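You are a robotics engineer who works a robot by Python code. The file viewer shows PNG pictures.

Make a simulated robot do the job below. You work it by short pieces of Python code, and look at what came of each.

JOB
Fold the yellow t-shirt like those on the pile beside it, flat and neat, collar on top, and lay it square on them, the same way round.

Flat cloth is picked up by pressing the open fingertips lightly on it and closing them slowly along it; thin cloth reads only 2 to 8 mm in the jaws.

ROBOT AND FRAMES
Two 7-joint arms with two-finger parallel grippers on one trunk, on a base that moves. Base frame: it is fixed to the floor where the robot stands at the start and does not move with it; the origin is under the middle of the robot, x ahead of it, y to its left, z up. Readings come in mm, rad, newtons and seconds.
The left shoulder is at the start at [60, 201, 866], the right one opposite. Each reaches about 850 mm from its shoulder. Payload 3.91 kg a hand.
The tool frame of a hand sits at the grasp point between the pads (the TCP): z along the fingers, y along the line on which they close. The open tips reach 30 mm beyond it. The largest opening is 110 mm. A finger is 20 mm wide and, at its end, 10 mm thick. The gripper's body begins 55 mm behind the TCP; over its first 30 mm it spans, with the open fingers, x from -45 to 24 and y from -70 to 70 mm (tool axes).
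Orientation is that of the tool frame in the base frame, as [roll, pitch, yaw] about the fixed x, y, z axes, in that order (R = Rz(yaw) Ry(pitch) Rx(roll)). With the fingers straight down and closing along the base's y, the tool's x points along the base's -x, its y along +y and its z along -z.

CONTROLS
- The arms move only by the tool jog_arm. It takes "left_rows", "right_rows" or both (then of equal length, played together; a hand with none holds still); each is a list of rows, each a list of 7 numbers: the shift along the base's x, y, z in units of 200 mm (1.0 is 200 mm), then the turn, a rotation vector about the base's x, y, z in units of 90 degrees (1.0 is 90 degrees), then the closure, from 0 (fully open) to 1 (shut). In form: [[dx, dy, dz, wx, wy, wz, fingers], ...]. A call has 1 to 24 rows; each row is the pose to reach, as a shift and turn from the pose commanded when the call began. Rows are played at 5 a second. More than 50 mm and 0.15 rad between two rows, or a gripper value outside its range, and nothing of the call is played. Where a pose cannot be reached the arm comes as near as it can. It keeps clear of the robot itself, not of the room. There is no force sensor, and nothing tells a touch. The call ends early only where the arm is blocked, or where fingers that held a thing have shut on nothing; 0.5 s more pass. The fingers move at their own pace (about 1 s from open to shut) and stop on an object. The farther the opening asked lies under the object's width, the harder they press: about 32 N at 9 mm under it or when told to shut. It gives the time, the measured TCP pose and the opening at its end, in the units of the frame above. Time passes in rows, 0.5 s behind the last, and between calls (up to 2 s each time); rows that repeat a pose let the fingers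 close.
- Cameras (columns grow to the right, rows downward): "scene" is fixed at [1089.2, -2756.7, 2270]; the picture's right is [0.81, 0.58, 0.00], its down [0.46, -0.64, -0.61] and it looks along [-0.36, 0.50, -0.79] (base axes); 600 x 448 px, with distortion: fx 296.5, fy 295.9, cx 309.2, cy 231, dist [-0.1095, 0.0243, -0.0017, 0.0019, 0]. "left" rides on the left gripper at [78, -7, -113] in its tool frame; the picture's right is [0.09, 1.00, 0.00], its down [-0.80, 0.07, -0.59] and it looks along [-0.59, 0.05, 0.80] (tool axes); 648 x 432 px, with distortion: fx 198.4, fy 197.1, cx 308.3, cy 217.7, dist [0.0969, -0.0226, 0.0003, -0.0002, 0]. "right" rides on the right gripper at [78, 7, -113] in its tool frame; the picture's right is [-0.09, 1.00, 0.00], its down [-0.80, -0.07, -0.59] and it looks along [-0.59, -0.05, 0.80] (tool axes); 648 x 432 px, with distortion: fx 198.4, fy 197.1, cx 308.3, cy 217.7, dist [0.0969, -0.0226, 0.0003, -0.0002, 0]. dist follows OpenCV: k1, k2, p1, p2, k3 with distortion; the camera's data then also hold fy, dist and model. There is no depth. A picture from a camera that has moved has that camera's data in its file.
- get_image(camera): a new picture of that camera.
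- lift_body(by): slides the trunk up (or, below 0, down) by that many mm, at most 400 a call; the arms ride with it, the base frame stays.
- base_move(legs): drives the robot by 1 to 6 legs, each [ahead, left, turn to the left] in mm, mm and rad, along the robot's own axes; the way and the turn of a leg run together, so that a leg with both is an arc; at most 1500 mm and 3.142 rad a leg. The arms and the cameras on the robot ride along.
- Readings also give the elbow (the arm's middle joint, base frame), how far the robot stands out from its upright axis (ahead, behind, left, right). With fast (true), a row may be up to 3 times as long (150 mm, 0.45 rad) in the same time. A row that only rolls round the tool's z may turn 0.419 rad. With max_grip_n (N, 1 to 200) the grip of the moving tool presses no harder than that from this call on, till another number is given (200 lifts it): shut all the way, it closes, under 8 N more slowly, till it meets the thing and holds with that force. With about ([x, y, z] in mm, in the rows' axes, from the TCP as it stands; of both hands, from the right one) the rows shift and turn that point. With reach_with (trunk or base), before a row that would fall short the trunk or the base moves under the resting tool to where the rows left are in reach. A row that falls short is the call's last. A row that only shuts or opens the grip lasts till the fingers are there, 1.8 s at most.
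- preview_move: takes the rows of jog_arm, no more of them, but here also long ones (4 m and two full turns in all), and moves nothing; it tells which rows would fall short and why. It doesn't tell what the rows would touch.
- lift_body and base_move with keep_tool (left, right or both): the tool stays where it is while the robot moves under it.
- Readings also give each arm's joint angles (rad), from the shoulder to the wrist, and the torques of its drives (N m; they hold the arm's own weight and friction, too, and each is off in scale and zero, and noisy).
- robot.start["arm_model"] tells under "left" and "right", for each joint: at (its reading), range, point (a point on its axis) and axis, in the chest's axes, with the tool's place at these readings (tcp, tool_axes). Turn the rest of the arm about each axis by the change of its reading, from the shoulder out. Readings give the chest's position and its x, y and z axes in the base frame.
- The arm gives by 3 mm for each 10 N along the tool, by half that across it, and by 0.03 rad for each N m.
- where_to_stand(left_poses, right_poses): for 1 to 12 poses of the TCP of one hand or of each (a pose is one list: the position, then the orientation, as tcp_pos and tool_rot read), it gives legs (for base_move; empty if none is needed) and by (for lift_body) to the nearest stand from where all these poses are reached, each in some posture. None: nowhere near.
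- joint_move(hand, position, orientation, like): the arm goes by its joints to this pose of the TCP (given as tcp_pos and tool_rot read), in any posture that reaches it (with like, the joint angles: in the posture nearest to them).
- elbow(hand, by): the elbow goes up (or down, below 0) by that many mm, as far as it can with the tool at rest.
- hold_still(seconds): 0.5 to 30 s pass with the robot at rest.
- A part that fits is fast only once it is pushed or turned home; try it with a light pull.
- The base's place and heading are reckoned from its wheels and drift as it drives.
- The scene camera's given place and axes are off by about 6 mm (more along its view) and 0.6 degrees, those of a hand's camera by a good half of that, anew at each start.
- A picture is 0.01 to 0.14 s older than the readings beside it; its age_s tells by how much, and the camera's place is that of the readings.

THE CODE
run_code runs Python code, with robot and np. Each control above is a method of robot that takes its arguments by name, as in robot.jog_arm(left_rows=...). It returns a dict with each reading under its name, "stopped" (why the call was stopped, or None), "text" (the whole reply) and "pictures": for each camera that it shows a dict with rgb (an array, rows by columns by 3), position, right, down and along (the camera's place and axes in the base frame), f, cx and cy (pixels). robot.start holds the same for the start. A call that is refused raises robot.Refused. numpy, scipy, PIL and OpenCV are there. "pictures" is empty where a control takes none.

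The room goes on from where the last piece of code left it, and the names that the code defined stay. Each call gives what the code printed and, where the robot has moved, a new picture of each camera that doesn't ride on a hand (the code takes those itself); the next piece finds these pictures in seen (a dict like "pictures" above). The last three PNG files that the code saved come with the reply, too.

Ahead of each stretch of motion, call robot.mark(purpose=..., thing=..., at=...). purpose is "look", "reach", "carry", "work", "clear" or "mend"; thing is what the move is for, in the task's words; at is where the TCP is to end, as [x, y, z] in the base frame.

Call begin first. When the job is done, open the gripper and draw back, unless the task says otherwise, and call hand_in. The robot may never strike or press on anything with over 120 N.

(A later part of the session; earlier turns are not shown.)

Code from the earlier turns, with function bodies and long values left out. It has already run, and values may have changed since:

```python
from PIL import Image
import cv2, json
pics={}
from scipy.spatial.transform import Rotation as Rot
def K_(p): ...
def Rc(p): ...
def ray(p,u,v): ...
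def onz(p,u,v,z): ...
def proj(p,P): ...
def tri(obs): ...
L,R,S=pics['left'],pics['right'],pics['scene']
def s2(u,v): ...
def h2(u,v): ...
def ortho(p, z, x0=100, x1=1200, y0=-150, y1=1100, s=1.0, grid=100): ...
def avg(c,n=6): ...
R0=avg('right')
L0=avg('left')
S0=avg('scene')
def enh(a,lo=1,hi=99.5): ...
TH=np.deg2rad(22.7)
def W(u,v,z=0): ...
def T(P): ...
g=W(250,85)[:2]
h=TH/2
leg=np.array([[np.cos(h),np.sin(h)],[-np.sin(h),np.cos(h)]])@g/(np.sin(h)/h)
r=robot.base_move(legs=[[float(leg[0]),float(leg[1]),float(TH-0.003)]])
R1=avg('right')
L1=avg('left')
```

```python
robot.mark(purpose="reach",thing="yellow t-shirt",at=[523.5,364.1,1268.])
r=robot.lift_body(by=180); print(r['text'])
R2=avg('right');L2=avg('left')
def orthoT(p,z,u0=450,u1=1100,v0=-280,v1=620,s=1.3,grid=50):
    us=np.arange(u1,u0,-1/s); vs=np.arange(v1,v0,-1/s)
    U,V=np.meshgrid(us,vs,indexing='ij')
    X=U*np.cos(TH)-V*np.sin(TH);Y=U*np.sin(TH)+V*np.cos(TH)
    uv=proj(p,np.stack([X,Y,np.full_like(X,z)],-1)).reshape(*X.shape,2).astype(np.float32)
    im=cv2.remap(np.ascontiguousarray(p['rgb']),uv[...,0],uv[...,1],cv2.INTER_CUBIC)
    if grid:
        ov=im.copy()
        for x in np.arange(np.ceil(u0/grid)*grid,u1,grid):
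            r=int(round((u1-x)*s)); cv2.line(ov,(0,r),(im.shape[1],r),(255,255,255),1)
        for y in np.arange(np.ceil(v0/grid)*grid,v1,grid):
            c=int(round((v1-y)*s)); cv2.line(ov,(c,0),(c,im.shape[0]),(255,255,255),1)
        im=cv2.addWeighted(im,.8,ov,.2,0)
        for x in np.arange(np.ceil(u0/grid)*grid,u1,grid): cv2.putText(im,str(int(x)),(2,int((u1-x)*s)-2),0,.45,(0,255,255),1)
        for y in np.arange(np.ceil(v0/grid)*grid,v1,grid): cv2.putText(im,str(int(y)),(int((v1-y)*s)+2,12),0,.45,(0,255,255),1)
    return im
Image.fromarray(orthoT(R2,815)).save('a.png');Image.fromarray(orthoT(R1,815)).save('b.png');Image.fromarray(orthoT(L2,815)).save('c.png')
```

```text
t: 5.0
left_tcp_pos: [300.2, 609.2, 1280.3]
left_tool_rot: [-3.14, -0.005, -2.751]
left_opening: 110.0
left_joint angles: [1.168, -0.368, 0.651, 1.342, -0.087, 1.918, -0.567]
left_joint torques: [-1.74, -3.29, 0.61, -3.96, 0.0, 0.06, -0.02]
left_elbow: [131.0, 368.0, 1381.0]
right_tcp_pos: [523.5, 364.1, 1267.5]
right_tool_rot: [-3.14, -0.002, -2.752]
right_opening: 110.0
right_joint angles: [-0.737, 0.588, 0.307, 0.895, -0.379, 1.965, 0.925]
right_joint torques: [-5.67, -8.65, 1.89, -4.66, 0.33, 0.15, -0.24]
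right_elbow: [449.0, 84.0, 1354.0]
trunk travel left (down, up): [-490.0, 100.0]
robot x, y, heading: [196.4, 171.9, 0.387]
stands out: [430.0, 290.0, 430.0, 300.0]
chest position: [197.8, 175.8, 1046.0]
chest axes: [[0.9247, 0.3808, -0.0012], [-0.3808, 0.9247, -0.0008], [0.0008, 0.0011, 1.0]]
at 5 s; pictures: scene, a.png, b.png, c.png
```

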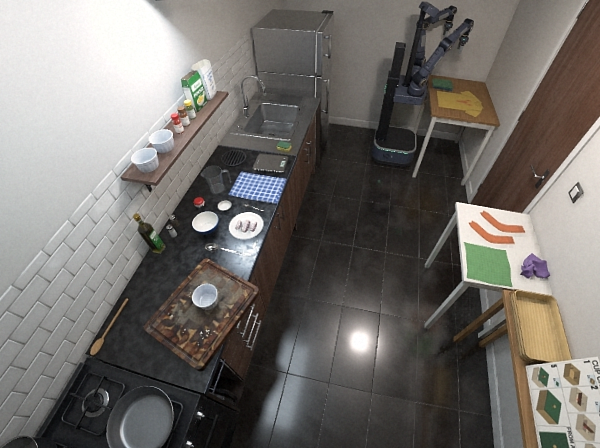

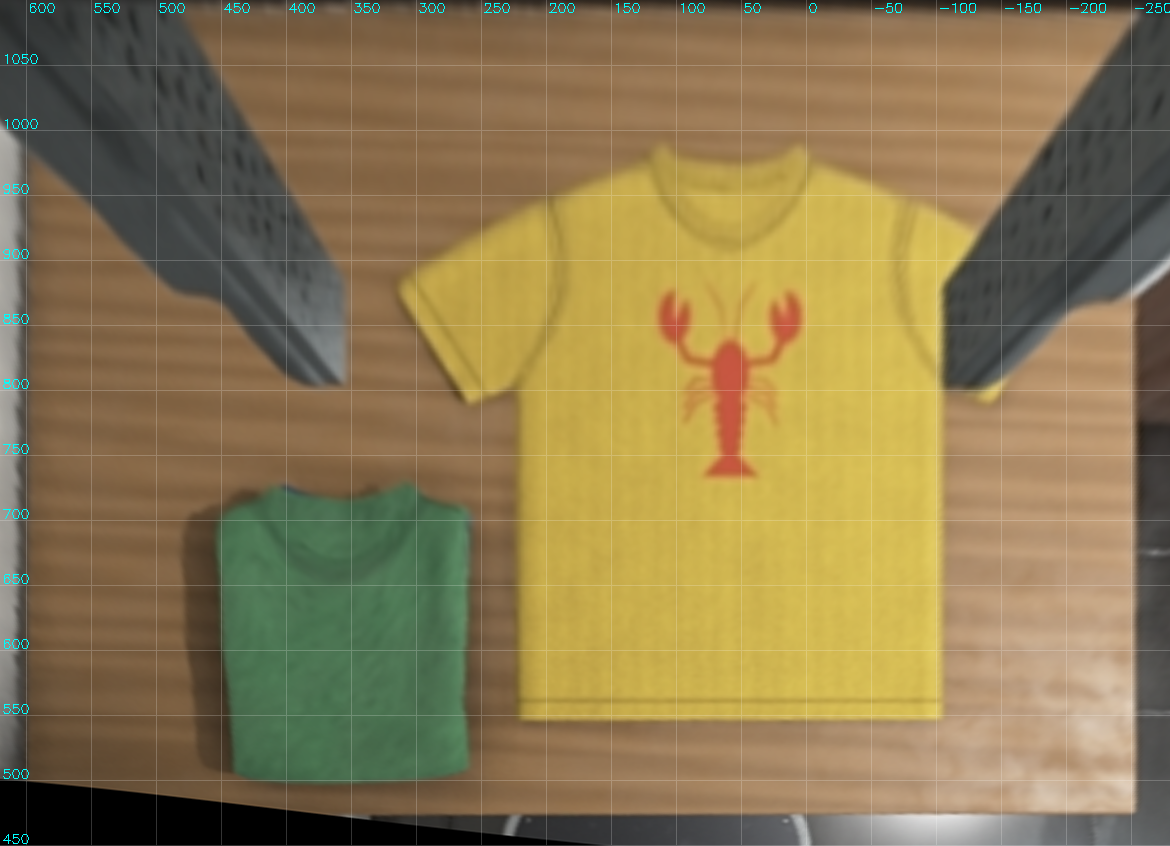

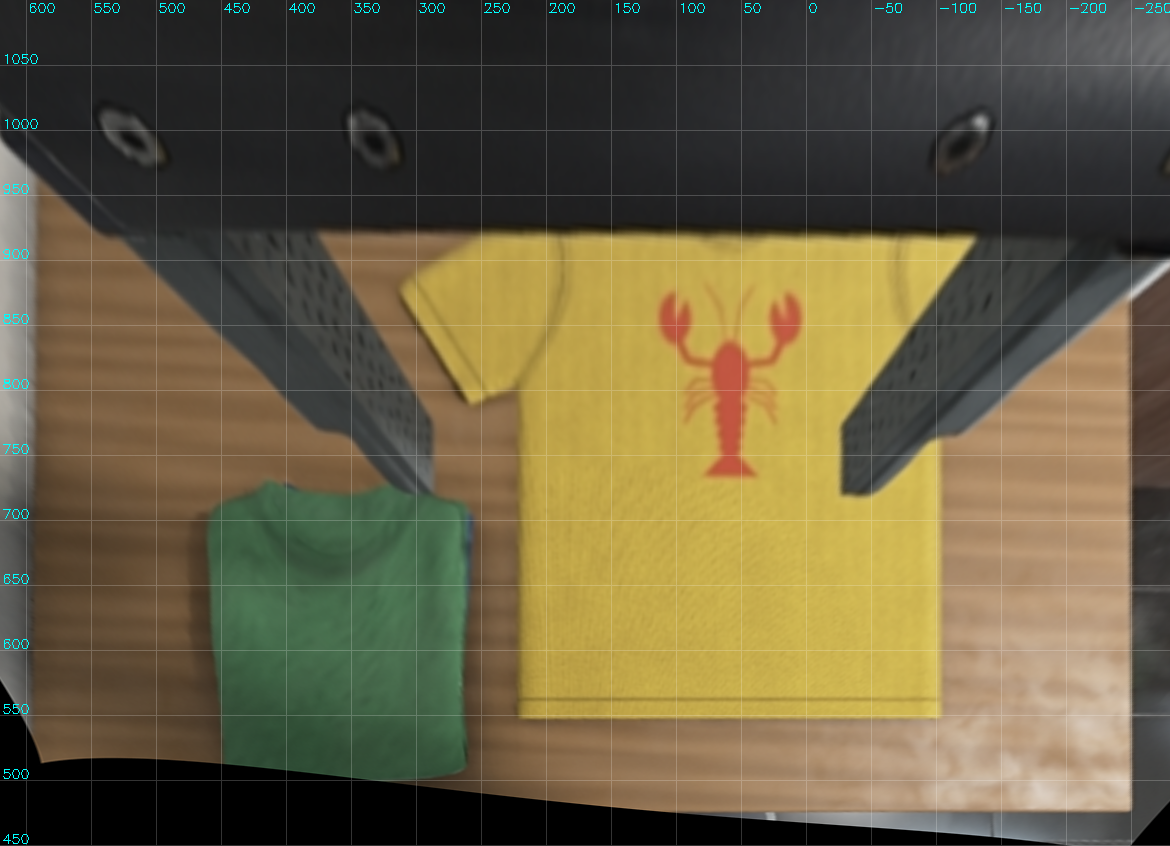

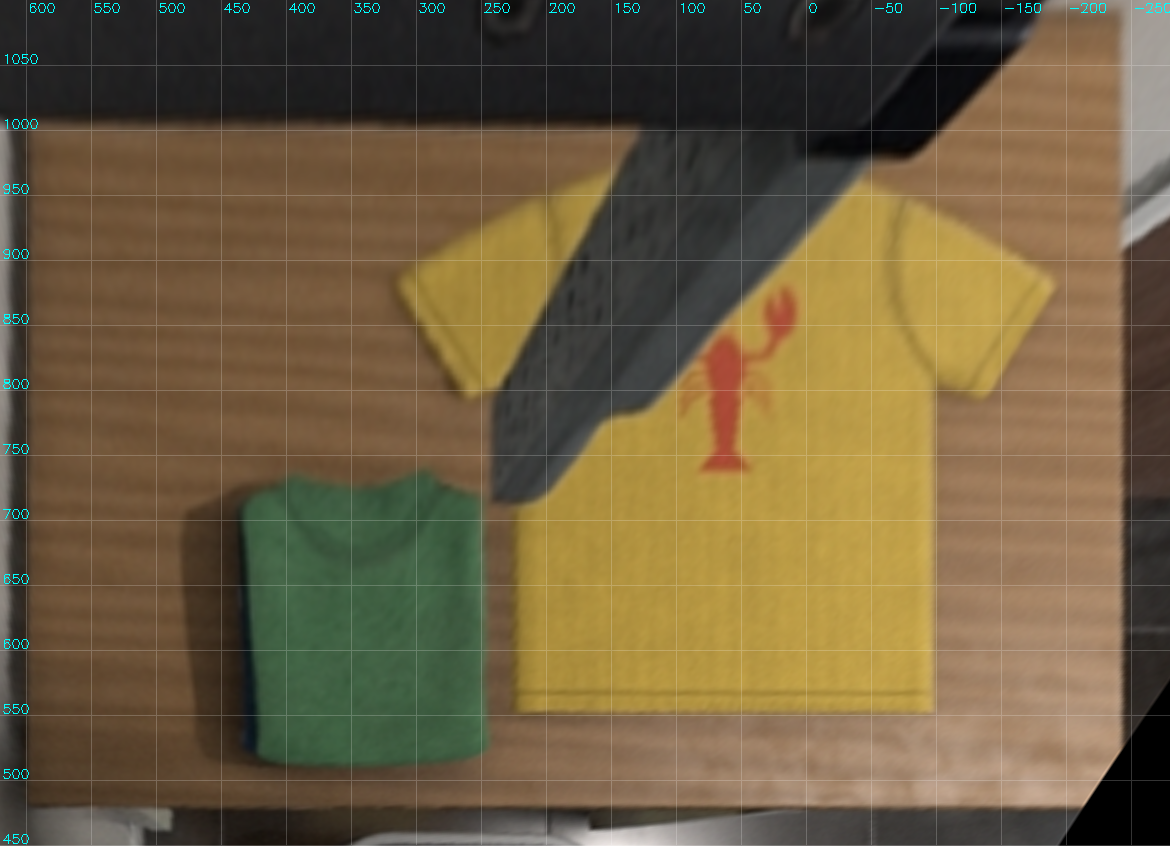

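```python
def gray(p,z,box,s=1.0,ch=None):
    im=orthoT(p,z,*box,s=s,grid=0).astype(np.float32)
    return im
def shift(a,b):
    a=cv2.GaussianBlur(a,(0,0),1.5);b=cv2.GaussianBlur(b,(0,0),1.5)
    w=np.eye(2,3,dtype=np.float32)
    cc,w=cv2.findTransformECC(a,b,w,cv2.MOTION_TRANSLATION,(3,200,1e-6)); return round(cc,3),w[:,2].round(2)
def feat(im): return (im[...,1]/(im.sum(-1)+1)*1000).astype(np.float32)
for name,box in dict(hemR=(520,600,-140,-60),hemL=(520,600,180,245),lob=(720,890,0,125),slL=(780,900,240,285)).items():
    for z in (810,815,820):
        print(name,z,shift(feat(gray(R1,z,box)),feat(gray(R2,z,box))))
for name,box in dict(hemL=(520,600,180,240),hemR=(520,600,-120,-60)).items():
    for z in (810,815,820):
        print('L',name,z,shift(feat(gray(L1,z,box)),feat(gray(L2,z,box))),shift(feat(gray(R2,z,box)),feat(gray(L2,z,box))))
box=(470,770,220,490)
ims=[np.hstack([orthoT(p,z,*box,s=1.2) for p in (R1,R2,L1,L2)]) for z in (840,850,860)]
Image.fromarray(np.vstack(ims)).save('a.png')
```

```text
hemR 810 (0.837, array([0.42, 1.22], dtype=float32))
hemR 815 (0.874, array([1.34, 1.21], dtype=float32))
hemR 820 (0.911, array([2.35, 1.17], dtype=float32))
hemL 810 (0.85, array([-0.91,  1.43], dtype=float32))
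hemL 815 (0.753, array([-1.14,  1.41], dtype=float32))
hemL 820 (0.882, array([-1.54,  1.3 ], dtype=float32))
lob 810 (0.998, array([-0.53,  0.61], dtype=float32))
lob 815 (0.936, array([-0.17, -0.45], dtype=float32))
lob 820 (0.924, array([ 0.16, -1.47], dtype=float32))
slL 810 (0.913, array([-2.26,  2.14], dtype=float32))
slL 815 (0.997, array([-1.64, -0.68], dtype=float32))
slL 820 (0.732, array([-4.53,  4.23], dtype=float32))
L hemL 810 (0.906, array([0.74, 0.77], dtype=float32)) (0.997, array([-0.58, -7.06], dtype=float32))
L hemL 815 (0.994, array([ 1.67, -0.17], dtype=float32)) (0.781, array([-3.83, -5.58], dtype=float32))
L hemL 820 (0.998, array([ 2.83, -0.81], dtype=float32)) (0.992, array([-5.71, -4.98], dtype=float32))
L hemR 810 (0.797, array([ 8.69, -0.04], dtype=float32)) (0.998, array([-4.88, -6.52], dtype=float32))
L hemR 815 (0.801, array([7.99, 3.16], dtype=float32)) (0.998, array([-6.97, -5.59], dtype=float32))
L hemR 820 (0.826, array([6.79, 8.25], dtype=float32)) (0.999, array([-9.73, -4.57], dtype=float32))
at 5 s; pictures: a.png
```

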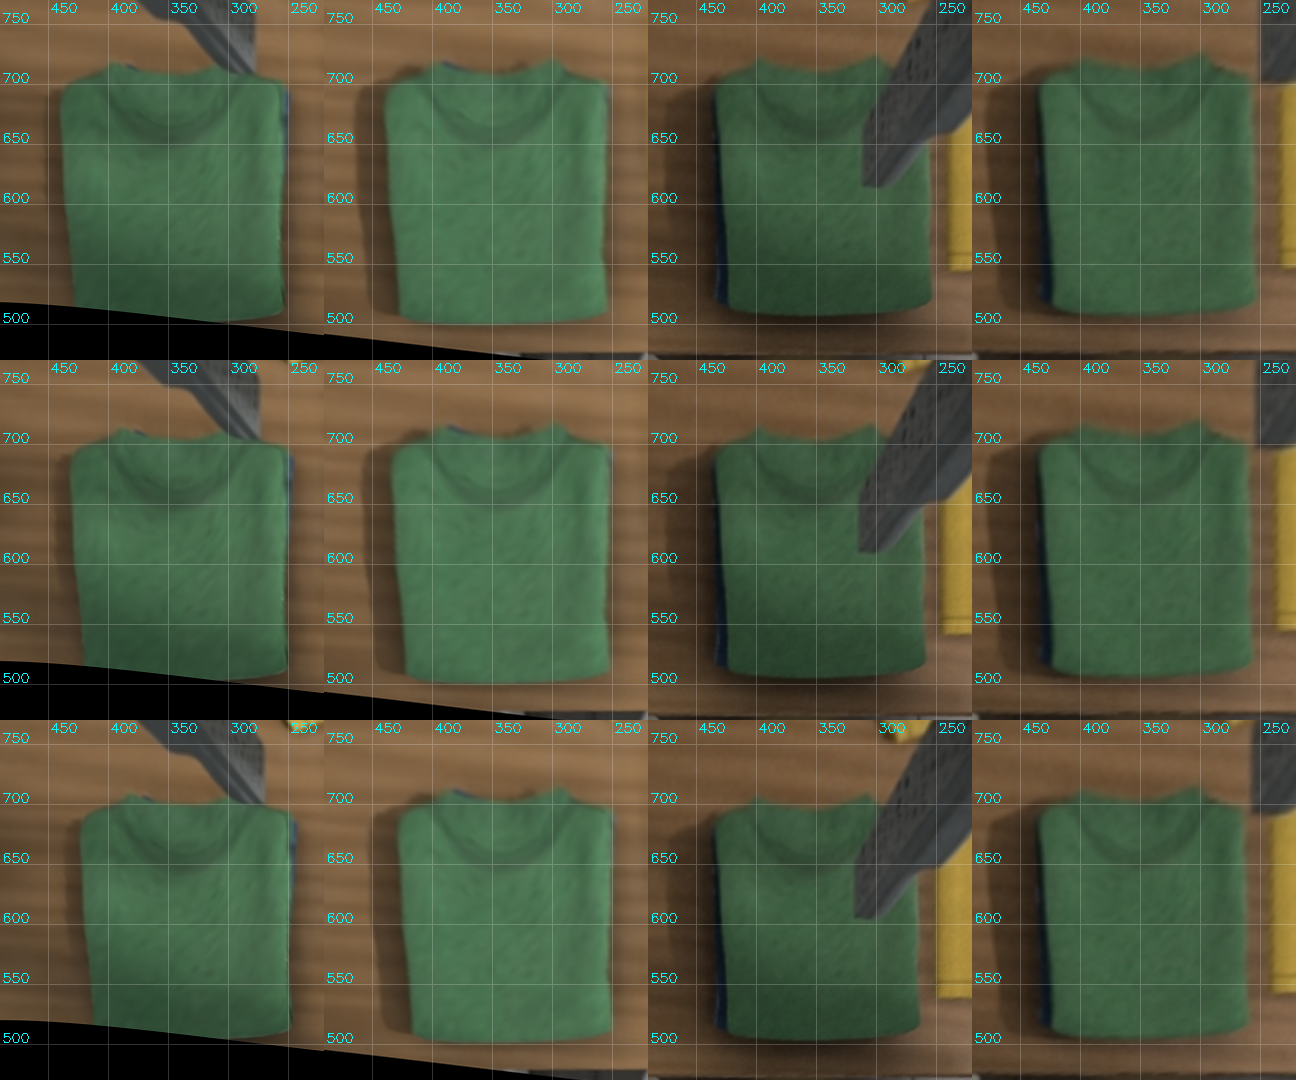

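```python
last=r
RT=Rot.from_rotvec([0,0,TH])
R_DOWN=Rot.from_matrix(np.array([[-1,0,0],[0,1,0],[0,0,-1.]]).T)
def ori(pitch=0,roll=0,yaw=0):
    # table frame. yaw about z; pitch>0: fingers point toward tool's -x side (forward at yaw 0); roll>0 (about table u): fingers point to +v
    return RT*Rot.from_euler('x',roll,degrees=True)*Rot.from_euler('z',yaw,degrees=True)*Rot.from_euler('y',-pitch,degrees=True)*R_DOWN
def cur(h,r=None):
    r=r or last; return np.array(r[h+'_tcp_pos']),Rot.from_euler('xyz',r[h+'_tool_rot'])
def tcp_from_tip(u,v,z,Ro): return W(u,v,z)-Ro.apply([0,0,30])
def row(p0,R0_,p,Ro,c): return [*map(float,(p-p0)/200),*map(float,(Ro*R0_.inv()).as_rotvec()/(np.pi/2)),float(c)]
def prev(lp,rp):
    kw={}
    for h,ps in (('left',lp),('right',rp)):
        if ps:
            p0,R0_=cur(h); kw[h+'_rows']=[row(p0,R0_,tcp_from_tip(*q[:3],q[3]),q[3],.4) for q in ps]
    try: x=robot.preview_move(**kw); return x['text']
    except robot.Refused as e: return 'REF '+str(e)
print(ori(30).apply([0,0,1]),T(ori(0,30).apply([0,0,1])))
seq=[(-32,900),(-32,812),(20,900),(110,970),(-32,820),(-32,880),(148,880),(148,812),(90,910),(-10,965),(148,820)]
for tilt in (20,30,40):
    far=[(943,v,z,ori(tilt)) for v,z in seq]; near=[(565,v,z,ori(0)) for v,z in seq]
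    print(tilt,'far=left',prev(far,near)); print(tilt,'far=right',prev(near,far))
```

```text
[ 0.46126904  0.19295302 -0.8660254 ] [ 5.55111512e-17  5.00000000e-01 -8.66025404e-01]
20 far=left every row is in reach
20 far=right every row is in reach
30 far=left every row is in reach
30 far=right every row is in reach
40 far=left every row is in reach
40 far=right every row is in reach
at 5 s; pictures: scene
```

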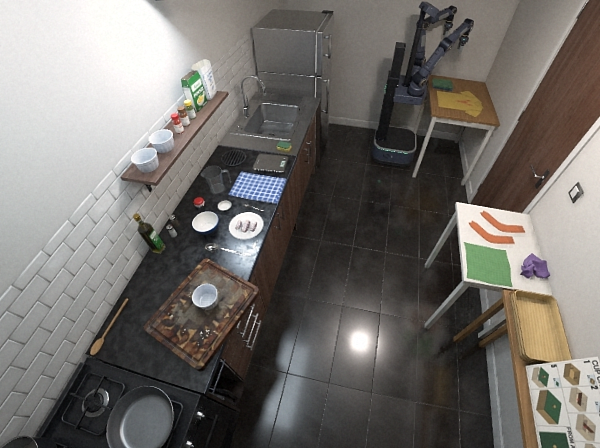

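```python
print('collide test',prev([(700,60,900,ori(0))],[(700,50,900,ori(0))]))
for t in (0,10,15): print(t,prev([(943,-32,812,ori(t))],None),'|',prev(None,[(943,148,812,ori(t))]))
AM=robot.start['arm_model']
def fk(h,q,r=None):
    r=r or last; m=AM[h]; Rm=np.eye(3); t=np.zeros(3); pts=[]
    for i in range(7):
        p=Rm@np.array(m['point'][i])+t; a=Rm@np.array(m['axis'][i]); a/=np.linalg.norm(a); pts.append(p)
        D=Rot.from_rotvec(a*(q[i]-m['at'][i])).as_matrix(); Rm=D@Rm; t=D@(t-p)+p
    pts.append(Rm@np.array(m['tcp'])+t); A=Rm@np.array(m['tool_axes']).T
    C=np.array(r['chest axes']).T; c=np.array(r['chest position'])
    return np.array([C@p+c for p in pts]),C@A
for h in ('left','right'):
    P,A=fk(h,last[h+'_joint angles']); print(P[-1].round(1),last[h+'_tcp_pos']); print(np.array([T(p) for p in P]).round())
import os; print(os.cpu_count())
```

```text
collide test left hand would fall short: row 1 (row 1: the arm would meet the other arm; short by 117.0 mm and 0.0 rad; another posture of the arm reaches the last pose; with reach_with the robot looks for a place from which the rows are in reach)
right hand would fall short: row 1 (row 1: the arm would meet the other arm; short by 54.0 mm and 0.0 rad; another posture of the arm reaches the last pose; with reach_with the robot looks for a place from which the rows are in reach)
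0 left hand would fall short: row 1 (row 1: joint 4 at its end (1 is at the shoulder); short by 75.0 mm and 0.0 rad; no clear posture reaches the last pose from here; it does with the base 200.0 mm ahead and 0.0 to the left; with reach_with the robot looks for a place from which the rows are in reach) | right hand would fall short: row 1 (row 1: joint 4 at its end (1 is at the shoulder); short by 66.0 mm and 0.0 rad; no clear posture reaches the last pose from here; it does with the base 100.0 mm ahead and 0.0 to the left; it does with the tool turned by [0.489, -0.192, 0.0] rad about the base axes; with reach_with the robot looks for a place from which the rows are in reach)
10 left hand would fall short: row 1 (row 1: joint 4 at its end (1 is at the shoulder); short by 28.0 mm and 0.0 rad; no clear posture reaches the last pose from here; it does with the base 100.0 mm ahead and 0.0 to the left; it does with the tool turned by [0.209, -0.489, 0.0] rad about the base axes; with reach_with the robot looks for a place from which the rows are in reach) | every row is in reach
15 left hand would fall short: row 1 (row 1: joint 4 at its end (1 is at the shoulder); short by 4.0 mm and 0.0 rad; no clear posture reaches the last pose from here; it does with the base 100.0 mm ahead and 0.0 to the left; it does with the tool turned by [0.209, -0.489, 0.0] rad about the base axes; with reach_with the robot looks for a place from which the rows are in reach) | every row is in reach
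[ 299.3  608.5 1281.1] [300.2, 609.2, 1280.3]
[[ 310.  231.  895.]
 [ 311.  286. 1046.]
 [ 296.  287. 1147.]
 [ 263.  290. 1381.]
 [ 342.  340. 1414.]
 [ 512.  446. 1486.]
 [ 511.  446. 1416.]
 [ 511.  446. 1281.]]
[ 522.4  363.3 1268.3] [523.5, 364.1, 1267.5]
[[ 309.  -61.  895.]
 [ 308. -116. 1046.]
 [ 350. -110. 1138.]
 [ 447.  -95. 1354.]
 [ 503.  -22. 1392.]
 [ 622.  134. 1473.]
 [ 622.  134. 1403.]
 [ 622.  134. 1268.]]
2
at 5 s; pictures: scene
```

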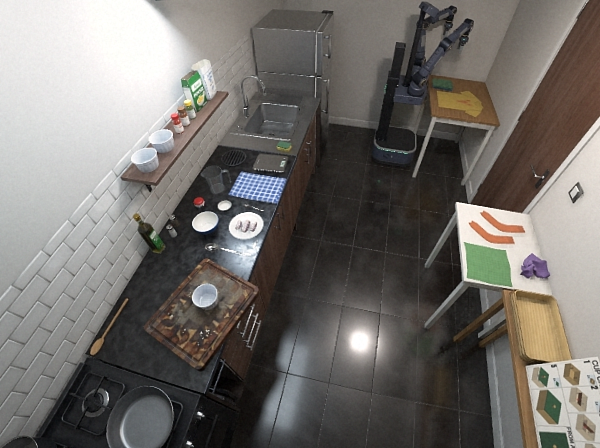

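```python
def tuckseq(vf,sg,u,tilt,roll):
    # sg=+1: inward is +v
    return [(u,vf,900,ori(tilt)),(u,vf,812,ori(tilt)),(u,vf+sg*30,812,ori(tilt)),(u,vf+sg*70,900,ori(tilt)),(u,vf+sg*175,965,ori(tilt,sg*roll*.3)),(u,vf+sg*100,885,ori(tilt,sg*roll)),(u,vf+sg*25,820,ori(tilt,sg*roll)),(u,vf-sg*10,890,ori(tilt,sg*roll*.5))]
for tilt in (20,25,30):
  for roll in (20,):
    fR,nR=tuckseq(-32,1,942,tilt,roll),tuckseq(-32,1,565,0,roll)
    fL,nL=tuckseq(148,-1,942,tilt,roll),tuckseq(148,-1,565,0,roll)
    print(tilt,'far=left ',prev(fR+fL,nR+nL)); print(tilt,'far=right',prev(nR+nL,fR+fL))
out=[]
for h,p in (('left',L2),('right',R2)):
    P0,Ro=cur(h); im=cv2.resize(p['rgb'],None,fx=5,fy=5,interpolation=cv2.INTER_CUBIC)
    for sx in(-10,10):
        for y in(-65,-55,55,65):
            for z in (30,):
                uv=proj(p,P0+Ro.apply([sx,y,z]))[0]; cv2.circle(im,(int((uv[0]+.5)*5),int((uv[1]+.5)*5)),3,(255,0,0),-1)
    out.append(im[800:1300,850:2350])
Image.fromarray(np.vstack(out)).save('a.png')
```

```text
20 far=left  left hand would fall short: row 7, 8 (row 7: joint 4 at its end (1 is at the shoulder); short by 26.0 mm and 0.0 rad; another posture of the arm reaches the last pose; with reach_with the robot looks for a place from which the rows are in reach)
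20 far=right every row is in reach
25 far=left  every row is in reach
25 far=right every row is in reach
30 far=left  every row is in reach
30 far=right every row is in reach
at 5 s; pictures: scene, a.png
```

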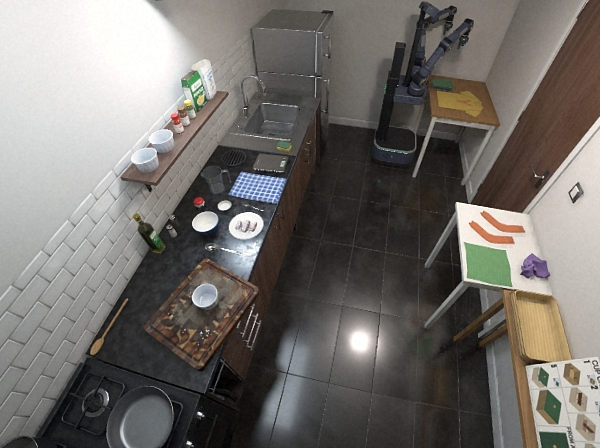

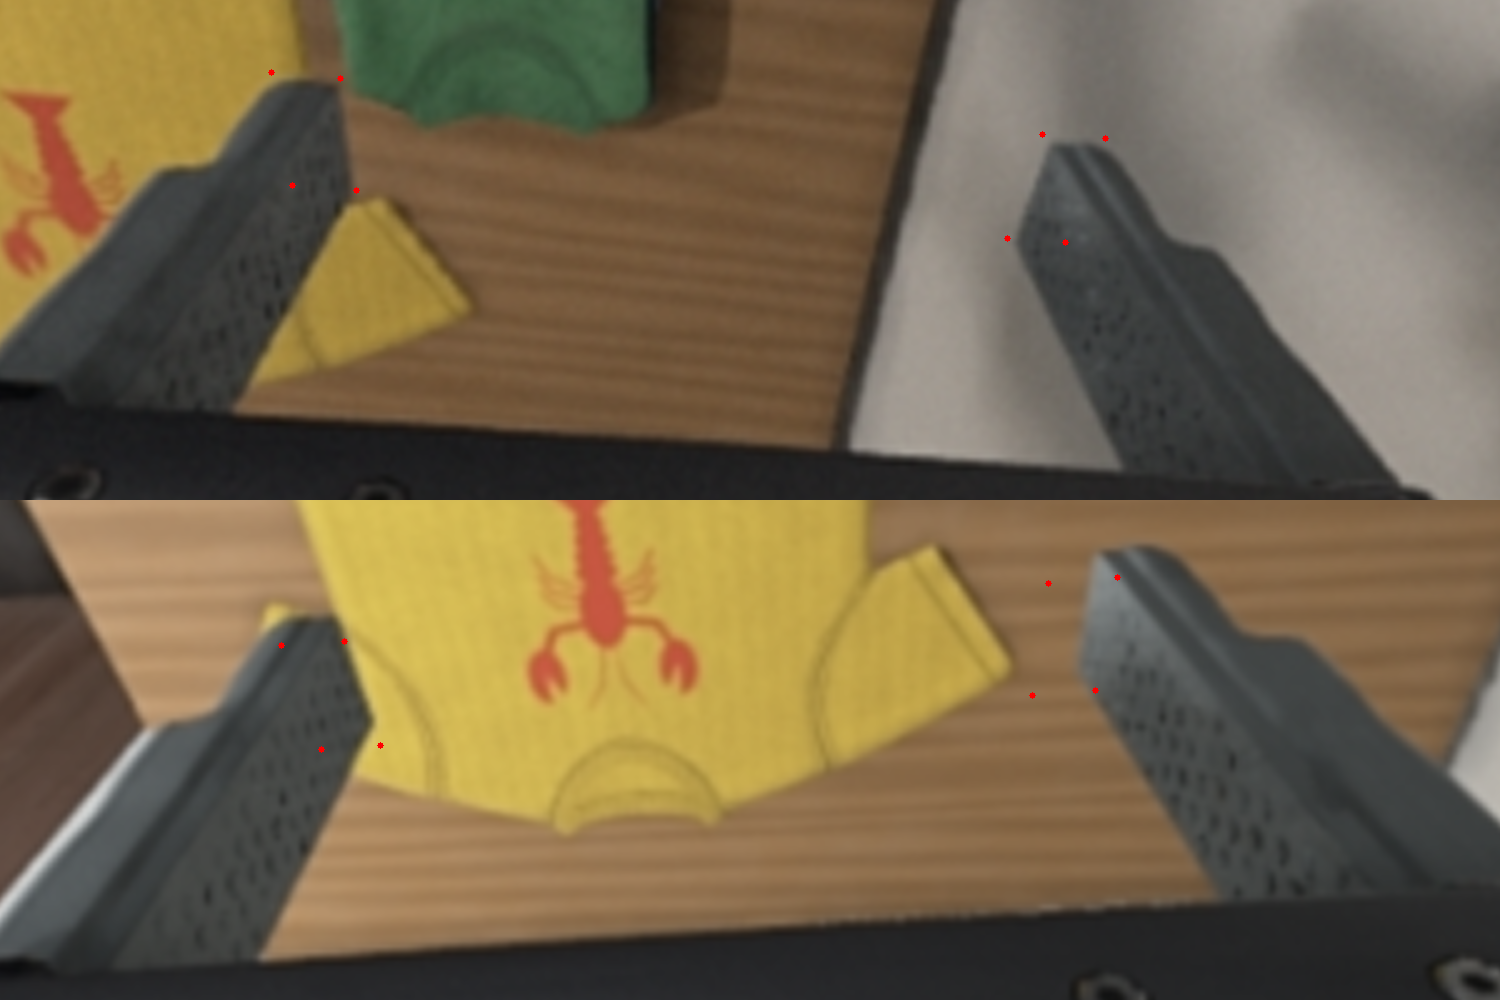

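```python
from scipy.optimize import least_squares
def crop2(u,v): return ((u+850)/5-.5,(v+800)/5-.5)
tipobs={'left':[((10,-55,30),crop2(337,85)),((-10,-55,30),crop2(352,190)),((10,55,30),crop2(1052,146)),((-10,55,30),crop2(1017,243))],
 'right':[((10,-55,30),crop2(335,117)),((-10,-55,30),crop2(373,220)),((10,55,30),crop2(1098,53)),((-10,55,30),crop2(1080,168))]}
def corr(p,c,drift=None):
    q=dict(p); M=Rc(p); M2=Rot.from_rotvec(c[3:6]).as_matrix()@M; pos=np.array(p['position'])+M.T@c[:3]
    if drift is not None:
        D=Rot.from_rotvec([0,0,drift[2]]).as_matrix(); pos=D@pos+np.array([drift[0],drift[1],0]); M2=M2@D.T
    q['position']=pos;q['right'],q['down'],q['along']=M2; return q
def yel(im):
    im=im.astype(np.float32); return (im[...,1]-im[...,2])/(im.sum(-1)+10)*300
def redn(im):
    im=im.astype(np.float32); return (im[...,1])/(im[...,0]+10)*100
def lum(im): return im.astype(np.float32).sum(-1)
def match(pa,pb,u,v,z,hw=22,f=yel):
    box=(u-hw,u+hw,v-hw,v+hw); B=(u-hw-16,u+hw+16,v-hw-16,v+hw+16)
    a=f(orthoT(pa,z,*box,s=2,grid=0)); b=f(orthoT(pb,z,*B,s=2,grid=0))
    a=cv2.GaussianBlur(a,(0,0),2);b=cv2.GaussianBlur(b,(0,0),2)
    m=cv2.matchTemplate(b,a,cv2.TM_CCOEFF_NORMED); i,j=np.unravel_index(m.argmax(),m.shape)
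    if min(i,j)==0 or i==m.shape[0]-1 or j==m.shape[1]-1: return 0,None
    di=(m[i-1,j]-m[i+1,j])/(2*(m[i-1,j]-2*m[i,j]+m[i+1,j])); dj=(m[i,j-1]-m[i,j+1])/(2*(m[i,j-1]-2*m[i,j]+m[i,j+1]))
    return m[i,j],proj(pb,W(u-((i+di)/2-16),v-((j+dj)/2-16),z))[0]
views={'R2':(R2,'right',0),'R1':(R1,'right',0),'L1':(L1,'left',0),'L2':(L2,'left',0),'R0':(R0,'right',1),'L0':(L0,'left',1)}
feats={'hemL':(548,220,yel,['R1','L1','L2','R0','L0']),'hemR':(548,-104,yel,['R1','L2','R0','L1']),'slLtip':(878,312,yel,['R1','L2','R0']),'slLlow':(792,260,yel,['R1','R0']),
 'tail':(740,58,redn,['R1','L1','L2']),'clawR':(855,15,redn,['R1','L2']),'clawL':(855,102,redn,['R1']),'legs':(800,58,redn,['R1','L1'])}
OB=[]
for n,(u,v,f,vs) in feats.items():
    OB.append((n,'R2',proj(R2,W(u,v,813))[0]))
    for k in vs:
        sc,uv=match(R2,views[k][0],u,v,813,f=f,hw=18)
        print(n,k,round(float(sc),3),end='; ')
        if sc>.95: OB.append((n,k,uv))
tipviews={'left':(L2,*cur('left')),'right':(R2,*cur('right'))}
def BA():
    names=list(feats); x0=np.r_[np.zeros(15),808,np.array([feats[n][:2] for n in names],float).ravel()]
    def res(x):
        C={'left':x[:6],'right':x[6:12]}; e=[]
        for h in C:
            e+=list(C[h][:3]/[3.5,3.5,7])+list(C[h][3:]/.006)
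            p,P0,Ro=tipviews[h]; q=corr(p,C[h])
            for t,uv in tipobs[h]: e+=list((proj(q,P0+Ro.apply(t))[0]-uv)/.7)
        e+=list(x[12:15]/[4,4,.008])
        Q={k:corr(p,C[h],x[12:15] if d else None) for k,(p,h,d) in views.items()}
        for n,k,uv in OB:
            i=16+2*names.index(n); e+=list((proj(Q[k],W(x[i],x[i+1],x[15]))[0]-uv)/.4)
        return np.array(e)
    s=least_squares(res,x0,loss='soft_l1',x_scale='jac'); x=s.x
    sd=np.sqrt(np.diag(np.linalg.inv(s.jac.T@s.jac)))
    print('\nL',x[:3].round(1),np.rad2deg(x[3:6]).round(2),'R',x[6:9].round(1),np.rad2deg(x[9:12]).round(2),'drift',x[12:15].round(3),'z',x[15].round(1),'+-',sd[15].round(1),'rms',np.sqrt(np.mean(s.fun**2)).round(2))
    print({n:x[16+2*i:18+2*i].round(1).tolist() for i,n in enumerate(names)})
    return {'left':x[:6],'right':x[6:12]},x[15]
CAL,ZT=BA()
Image.fromarray(orthoT(corr(R2,CAL['right']),ZT)).save('a.png');Image.fromarray(orthoT(corr(L2,CAL['left']),ZT)).save('b.png')
```

```text
hemL R1 0.996; hemL L1 0.995; hemL L2 0.996; hemL R0 0.996; hemL L0 0.994; hemR R1 0.997; hemR L2 0.998; hemR R0 0.993; hemR L1 0.0; slLtip R1 0.994; slLtip L2 0.986; slLtip R0 0.991; slLlow R1 0.994; slLlow R0 0.99; tail R1 0.998; tail L1 0.997; tail L2 0.997; clawR R1 0.996; clawR L2 0.996; clawL R1 0.997; legs R1 0.996; legs L1 0.977; 
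L [-0.2 -1.4  2.9] [0.05 0.07 0.22] R [-2.2  1.5 11.4] [0.33 0.16 0.1 ] drift [ 1.441  1.882 -0.002] z 798.2 +- 1.6 rms 0.72
{'hemL': [559.1, 215.5], 'hemR': [559.1, -112.1], 'slLtip': [893.4, 309.4], 'slLlow': [806.1, 256.3], 'tail': [754.1, 51.4], 'clawR': [871.2, 7.6], 'clawL': [871.0, 96.1], 'legs': [814.0, 50.8]}
at 5 s; pictures: a.png, b.png
```

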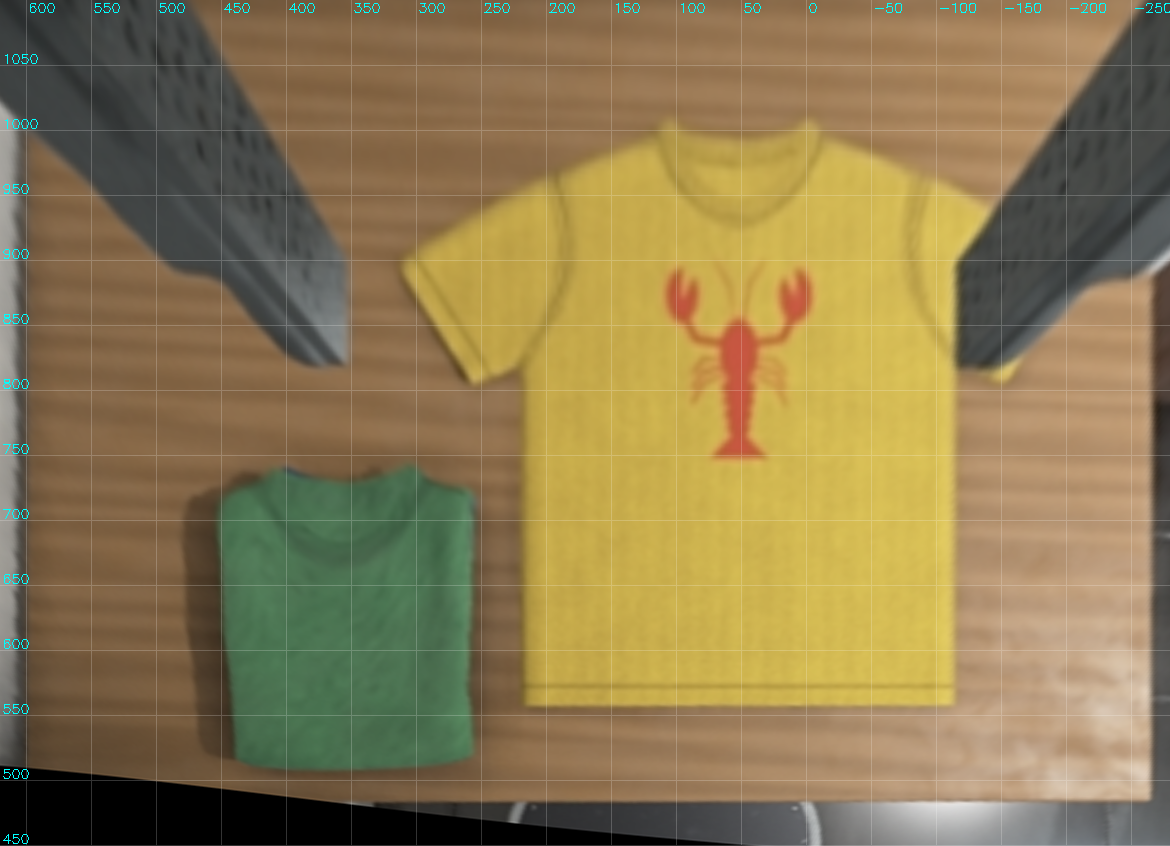

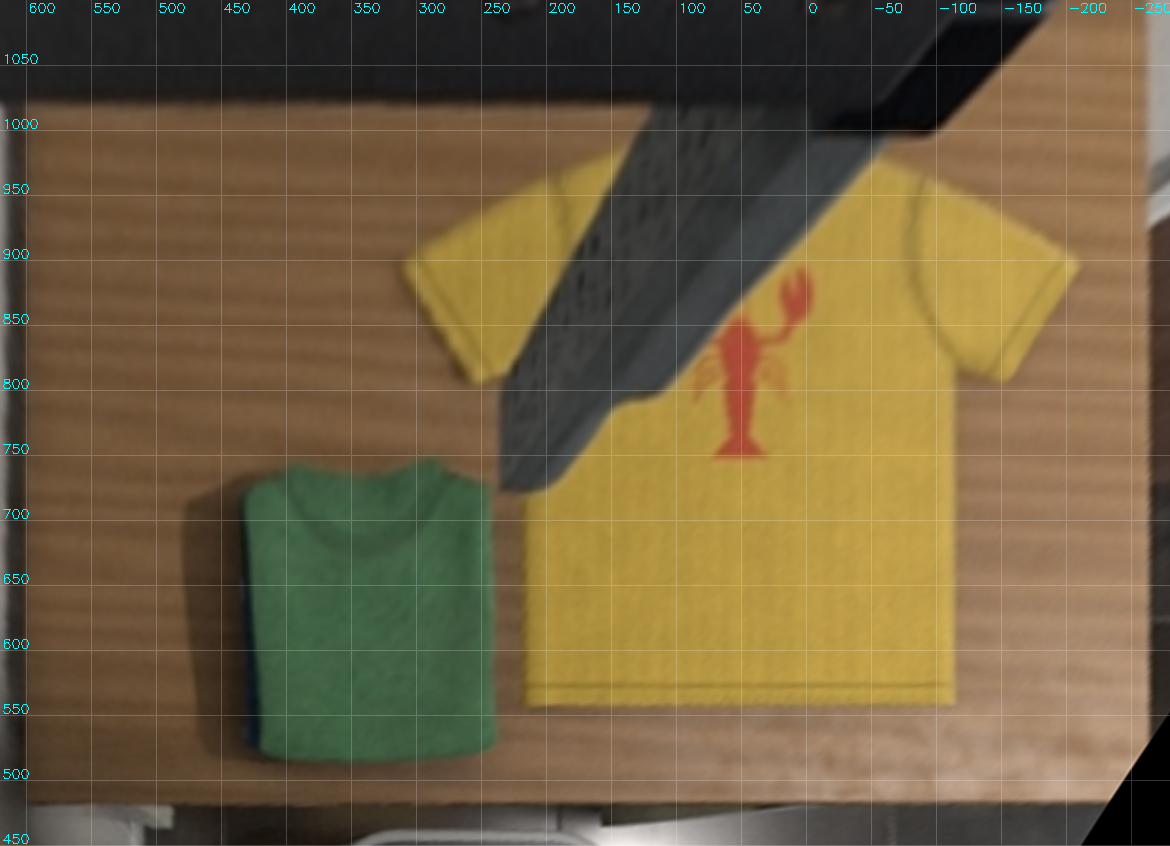

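```python
from scipy.interpolate import PchipInterpolator
def state_from(h):
    p,Ro=cur(h); tip=T(p+Ro.apply([0,0,30]))
    M=(RT.inv()*Ro*R_DOWN.inv()); a=M.as_euler('XZY',degrees=True)
    return np.array([*tip,-a[2],a[0],a[1],last[h+'_opening']])
# state: u,v,z of the point between the fingertips, pitch, roll, yaw, opening
CMD={h:state_from(h) for h in ('left','right')}; print(CMD)
def pose(s): Ro=ori(s[3],s[4],s[5]); return tcp_from_tip(*s[:3],Ro),Ro
def interp(h,wps,lin=False):
    # wps: list of (row index, state)
    t=[0]+[w[0] for w in wps]; Y=np.array([CMD[h]]+[w[1] for w in wps],float); k=np.arange(1,t[-1]+1)
    if lin: return np.stack([np.interp(k,t,Y[:,i]) for i in range(7)],1)
    return PchipInterpolator([-1]+t+[t[-1]+1],np.vstack([Y[0],Y,Y[-1]]))(k)
def mkrows(h,SS):
    p0,R0_=pose(CMD[h]); return [row(p0,R0_,*pose(s),np.clip(1-s[6]/110,0,1)) for s in SS]
def check(h,SS):
    ps=[pose(CMD[h])]+[pose(s) for s in SS]
    return round(max(np.linalg.norm(b[0]-a[0]) for a,b in zip(ps,ps[1:])),1),round(max((b[1]*a[1].inv()).magnitude() for a,b in zip(ps,ps[1:])),3)
def report():
    for h in ('left','right'):
        s=state_from(h); print(h,'is',s.round(1),'err',(s-CMD[h]).round(1)[:6],'elbow',T(last[h+'_elbow']).round(),'tq',last[h+'_joint torques'])
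    print('t',last['t'],'stopped',last['stopped'],'chest z',last['chest position'][2])
def go(Ls=None,Rs=None,dry=False,**kw):
    global last
    SS={h:s for h,s in (('left',Ls),('right',Rs)) if s is not None}
    rows={h+'_rows':mkrows(h,s) for h,s in SS.items()}
    ck={h:check(h,s) for h,s in SS.items()}
    pv=robot.preview_move(**rows)['text']; print(ck,pv)
    if dry or 'every row is in reach' not in pv: return False
    last=robot.jog_arm(**rows,**kw)
    for h,s in SS.items(): CMD[h]=np.array(s[-1],float)
    report()
    if last['stopped']: print(last['text'])
    return not last['stopped']
def at(s): return [round(float(x),1) for x in pose(s)[0]]
def shot(h,n=4): return corr(avg(h,n),CAL[h])
def big(p,name,s=2): Image.fromarray(p['rgb']).resize((int(648*s),int(432*s)),Image.BICUBIC).save(name)
VL,VR=143.5,-40.5
Lg=[576,VL,845,0,0,0,62]; Rg=[965,VL,849,22,0,0,62]
Ls=interp('left',[(9,[555,255,1010,0,0,0,80]),(17,Lg)]); Rs=interp('right',[(9,[850,140,1020,14,0,0,80]),(17,Rg)])
robot.mark(purpose="reach",thing="yellow t-shirt, left side at hem and shoulder",at=at(Rg))
go(Ls,Rs)
L3raw,R3raw=avg('left'),avg('right'); big(L3raw,'a.png');big(R3raw,'b.png')
```

```text
{'left': array([ 5.11889631e+02,  4.46114271e+02,  1.25030041e+03, -2.86989280e-01,
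       -9.12526136e-02, -3.20232774e-01,  1.10000000e+02]), 'right': array([ 6.23396766e+02,  1.33826922e+02,  1.23750010e+03, -1.15193420e-01,
       -9.12541302e-02, -3.77802236e-01,  1.10000000e+02])}
{'left': (np.float64(46.1), 0.001), 'right': (np.float64(46.0), 0.037)} every row is in reach
left is [ 5.742e+02  1.423e+02  8.467e+02 -2.000e-01  1.000e-01  2.000e-01
  6.380e+01] err [-1.8 -1.2  1.7 -0.2  0.1  0.2] elbow [ 386.  122. 1331.] tq [-3.08, 9.16, -2.56, -1.6, -0.05, -0.01, 0.02]
right is [ 9.640e+02  1.423e+02  8.501e+02  2.190e+01  0.000e+00 -2.000e-01
  6.400e+01] err [-1.  -1.2  1.1 -0.1  0.  -0.2] elbow [ 616.  -17. 1143.] tq [-8.84, -17.29, 2.06, -5.01, 0.09, -0.15, -0.21]
t 9.5 stopped None chest z 1045.6
at 10 s; pictures: scene, a.png, b.png
```

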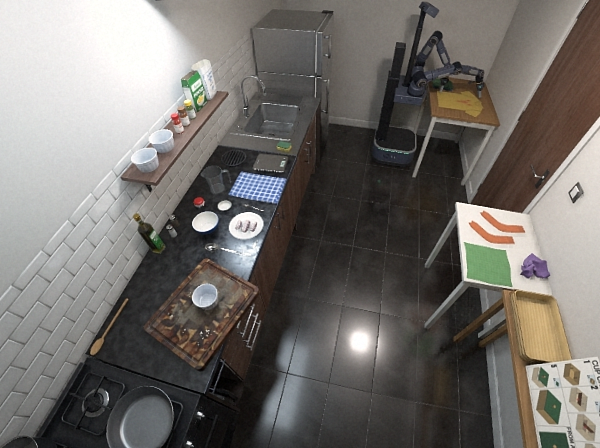

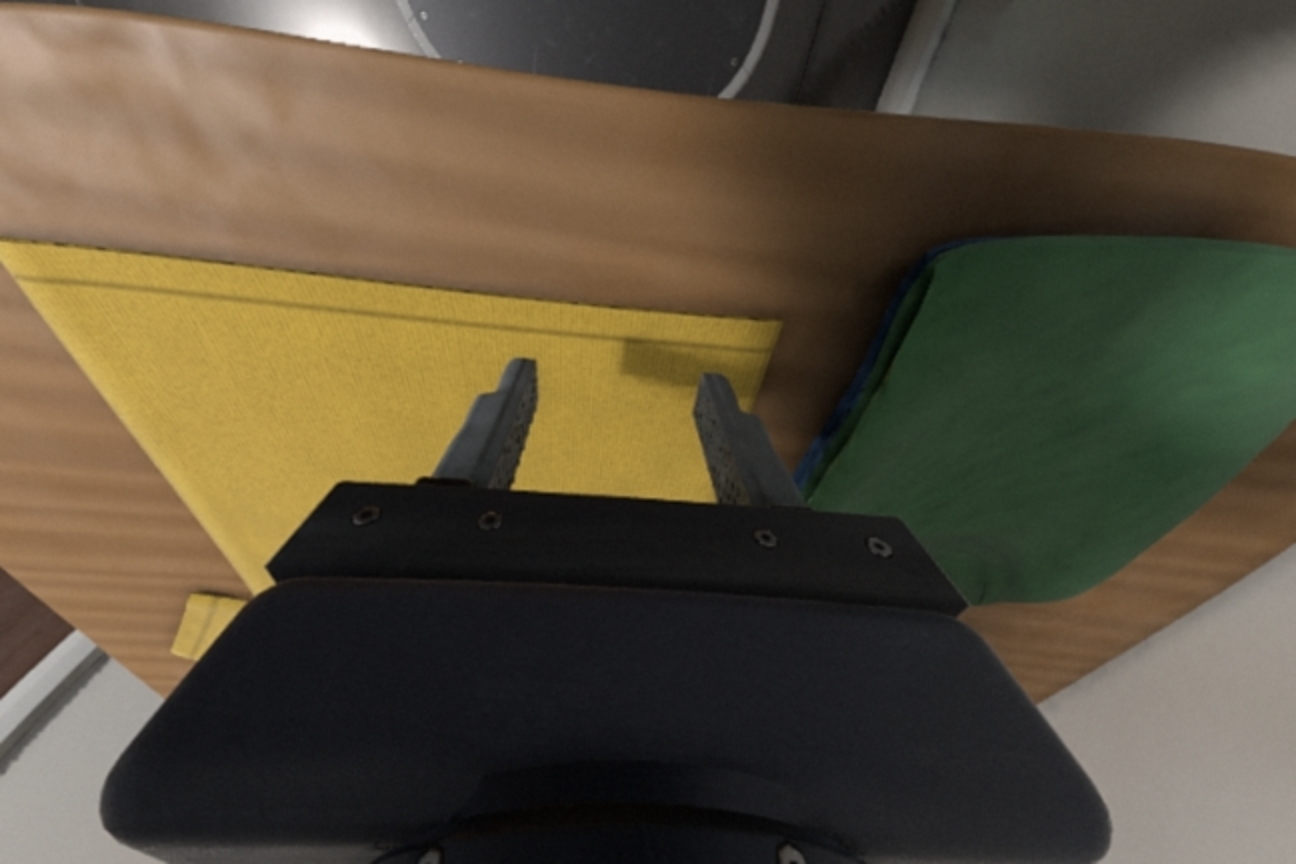

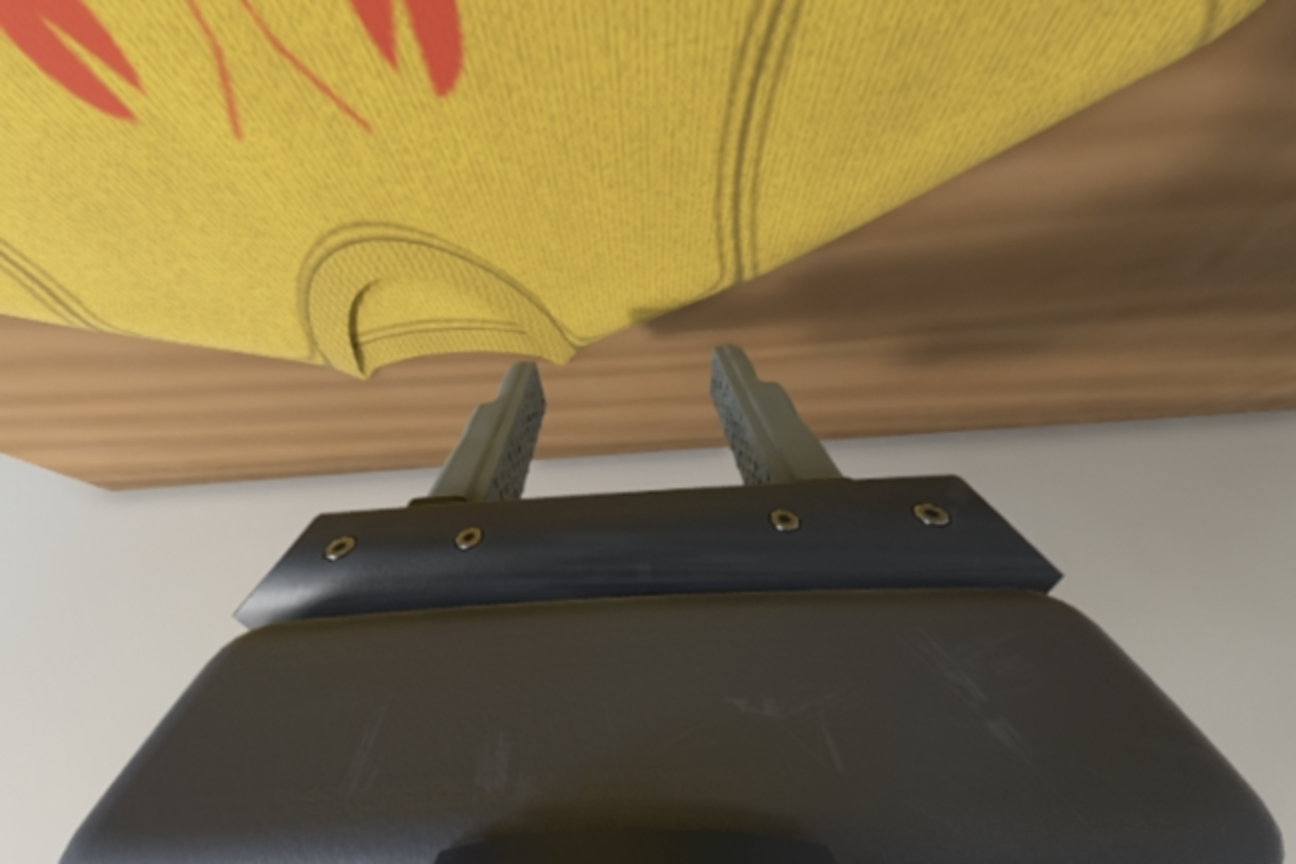

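```python
np.set_printoptions(suppress=True,linewidth=160)
views['L3']=(L3raw,'left',0); views['R3']=(R3raw,'right',0)
def addobs(n,ref,k,u,v,f,hw=15):
    pa=corr(views[ref][0],CAL[views[ref][1]]); pb=corr(views[k][0],CAL[views[k][1]])
    sc,uv=match(pa,pb,u,v,ZT,f=f,hw=hw); print(n,k,round(float(sc),3),end='; ')
    if sc>.9:
        if n not in feats: feats[n]=(u,v,f,[]); OB.append((n,ref,proj(pa,W(u,v,ZT))[0]))
        OB.append((n,k,uv))
addobs('hemL','R2','L3',559.1,215.5,yel); addobs('hemR2','R2','L3',560,-112,yel,10);addobs('hemR2','R2','L2',560,-112,yel,10)
addobs('clawLt','R2','R3',888,98,redn);addobs('clawLt','R2','R1',888,98,redn);addobs('clawRt','R2','R3',888,7,redn);addobs('clawRt','R2','R1',888,7,redn)
addobs('peakR','R2','R3',1003,-3,yel);addobs('peakL','R2','R3',1003,108,yel,12)
CAL,ZT=BA()
Image.fromarray(orthoT(corr(R3raw,CAL['right']),ZT,850,1050,-100,320,s=3,grid=20)).save('a.png')
Image.fromarray(orthoT(corr(L3raw,CAL['left']),ZT,470,750,-130,450,s=2.2,grid=20)).save('b.png')
box=(480,780,220,490)
ims=[np.hstack([orthoT(corr(p,CAL[h]),z,*box,s=1.2) for p,h in ((R1,'right'),(R2,'right'),(L2,'left'),(L3raw,'left'))]) for z in (830,838,846)]
Image.fromarray(np.vstack(ims)).save('c.png')
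```

```text
hemL L3 0.988; hemR2 L3 1.0; hemR2 L2 0.997; clawLt R3 0.906; clawLt R1 0.997; clawRt R3 0.918; clawRt R1 0.996; peakR R3 0.938; peakL R3 0.951; 
L [ 0.9 -1.   3.8] [-0.06  0.37  0.34] R [-2.6  1.8  8.8] [0.36 0.28 0.07] drift [ 1.977  2.249 -0.002] z 800.9 +- 1.5 rms 2.51
{'hemL': [558.4, 214.5], 'hemR': [557.6, -113.1], 'slLtip': [891.9, 307.4], 'slLlow': [804.9, 254.6], 'tail': [752.8, 50.4], 'clawR': [869.7, 6.1], 'clawL': [869.7, 94.6], 'legs': [812.7, 49.6], 'hemR2': [553.3, -124.7], 'clawLt': [889.7, 96.9], 'clawRt': [886.9, 4.9], 'peakR': [1001.8, -3.1], 'peakL': [1002.7, 106.4]}
at 10 s; pictures: a.png, b.png, c.png
```

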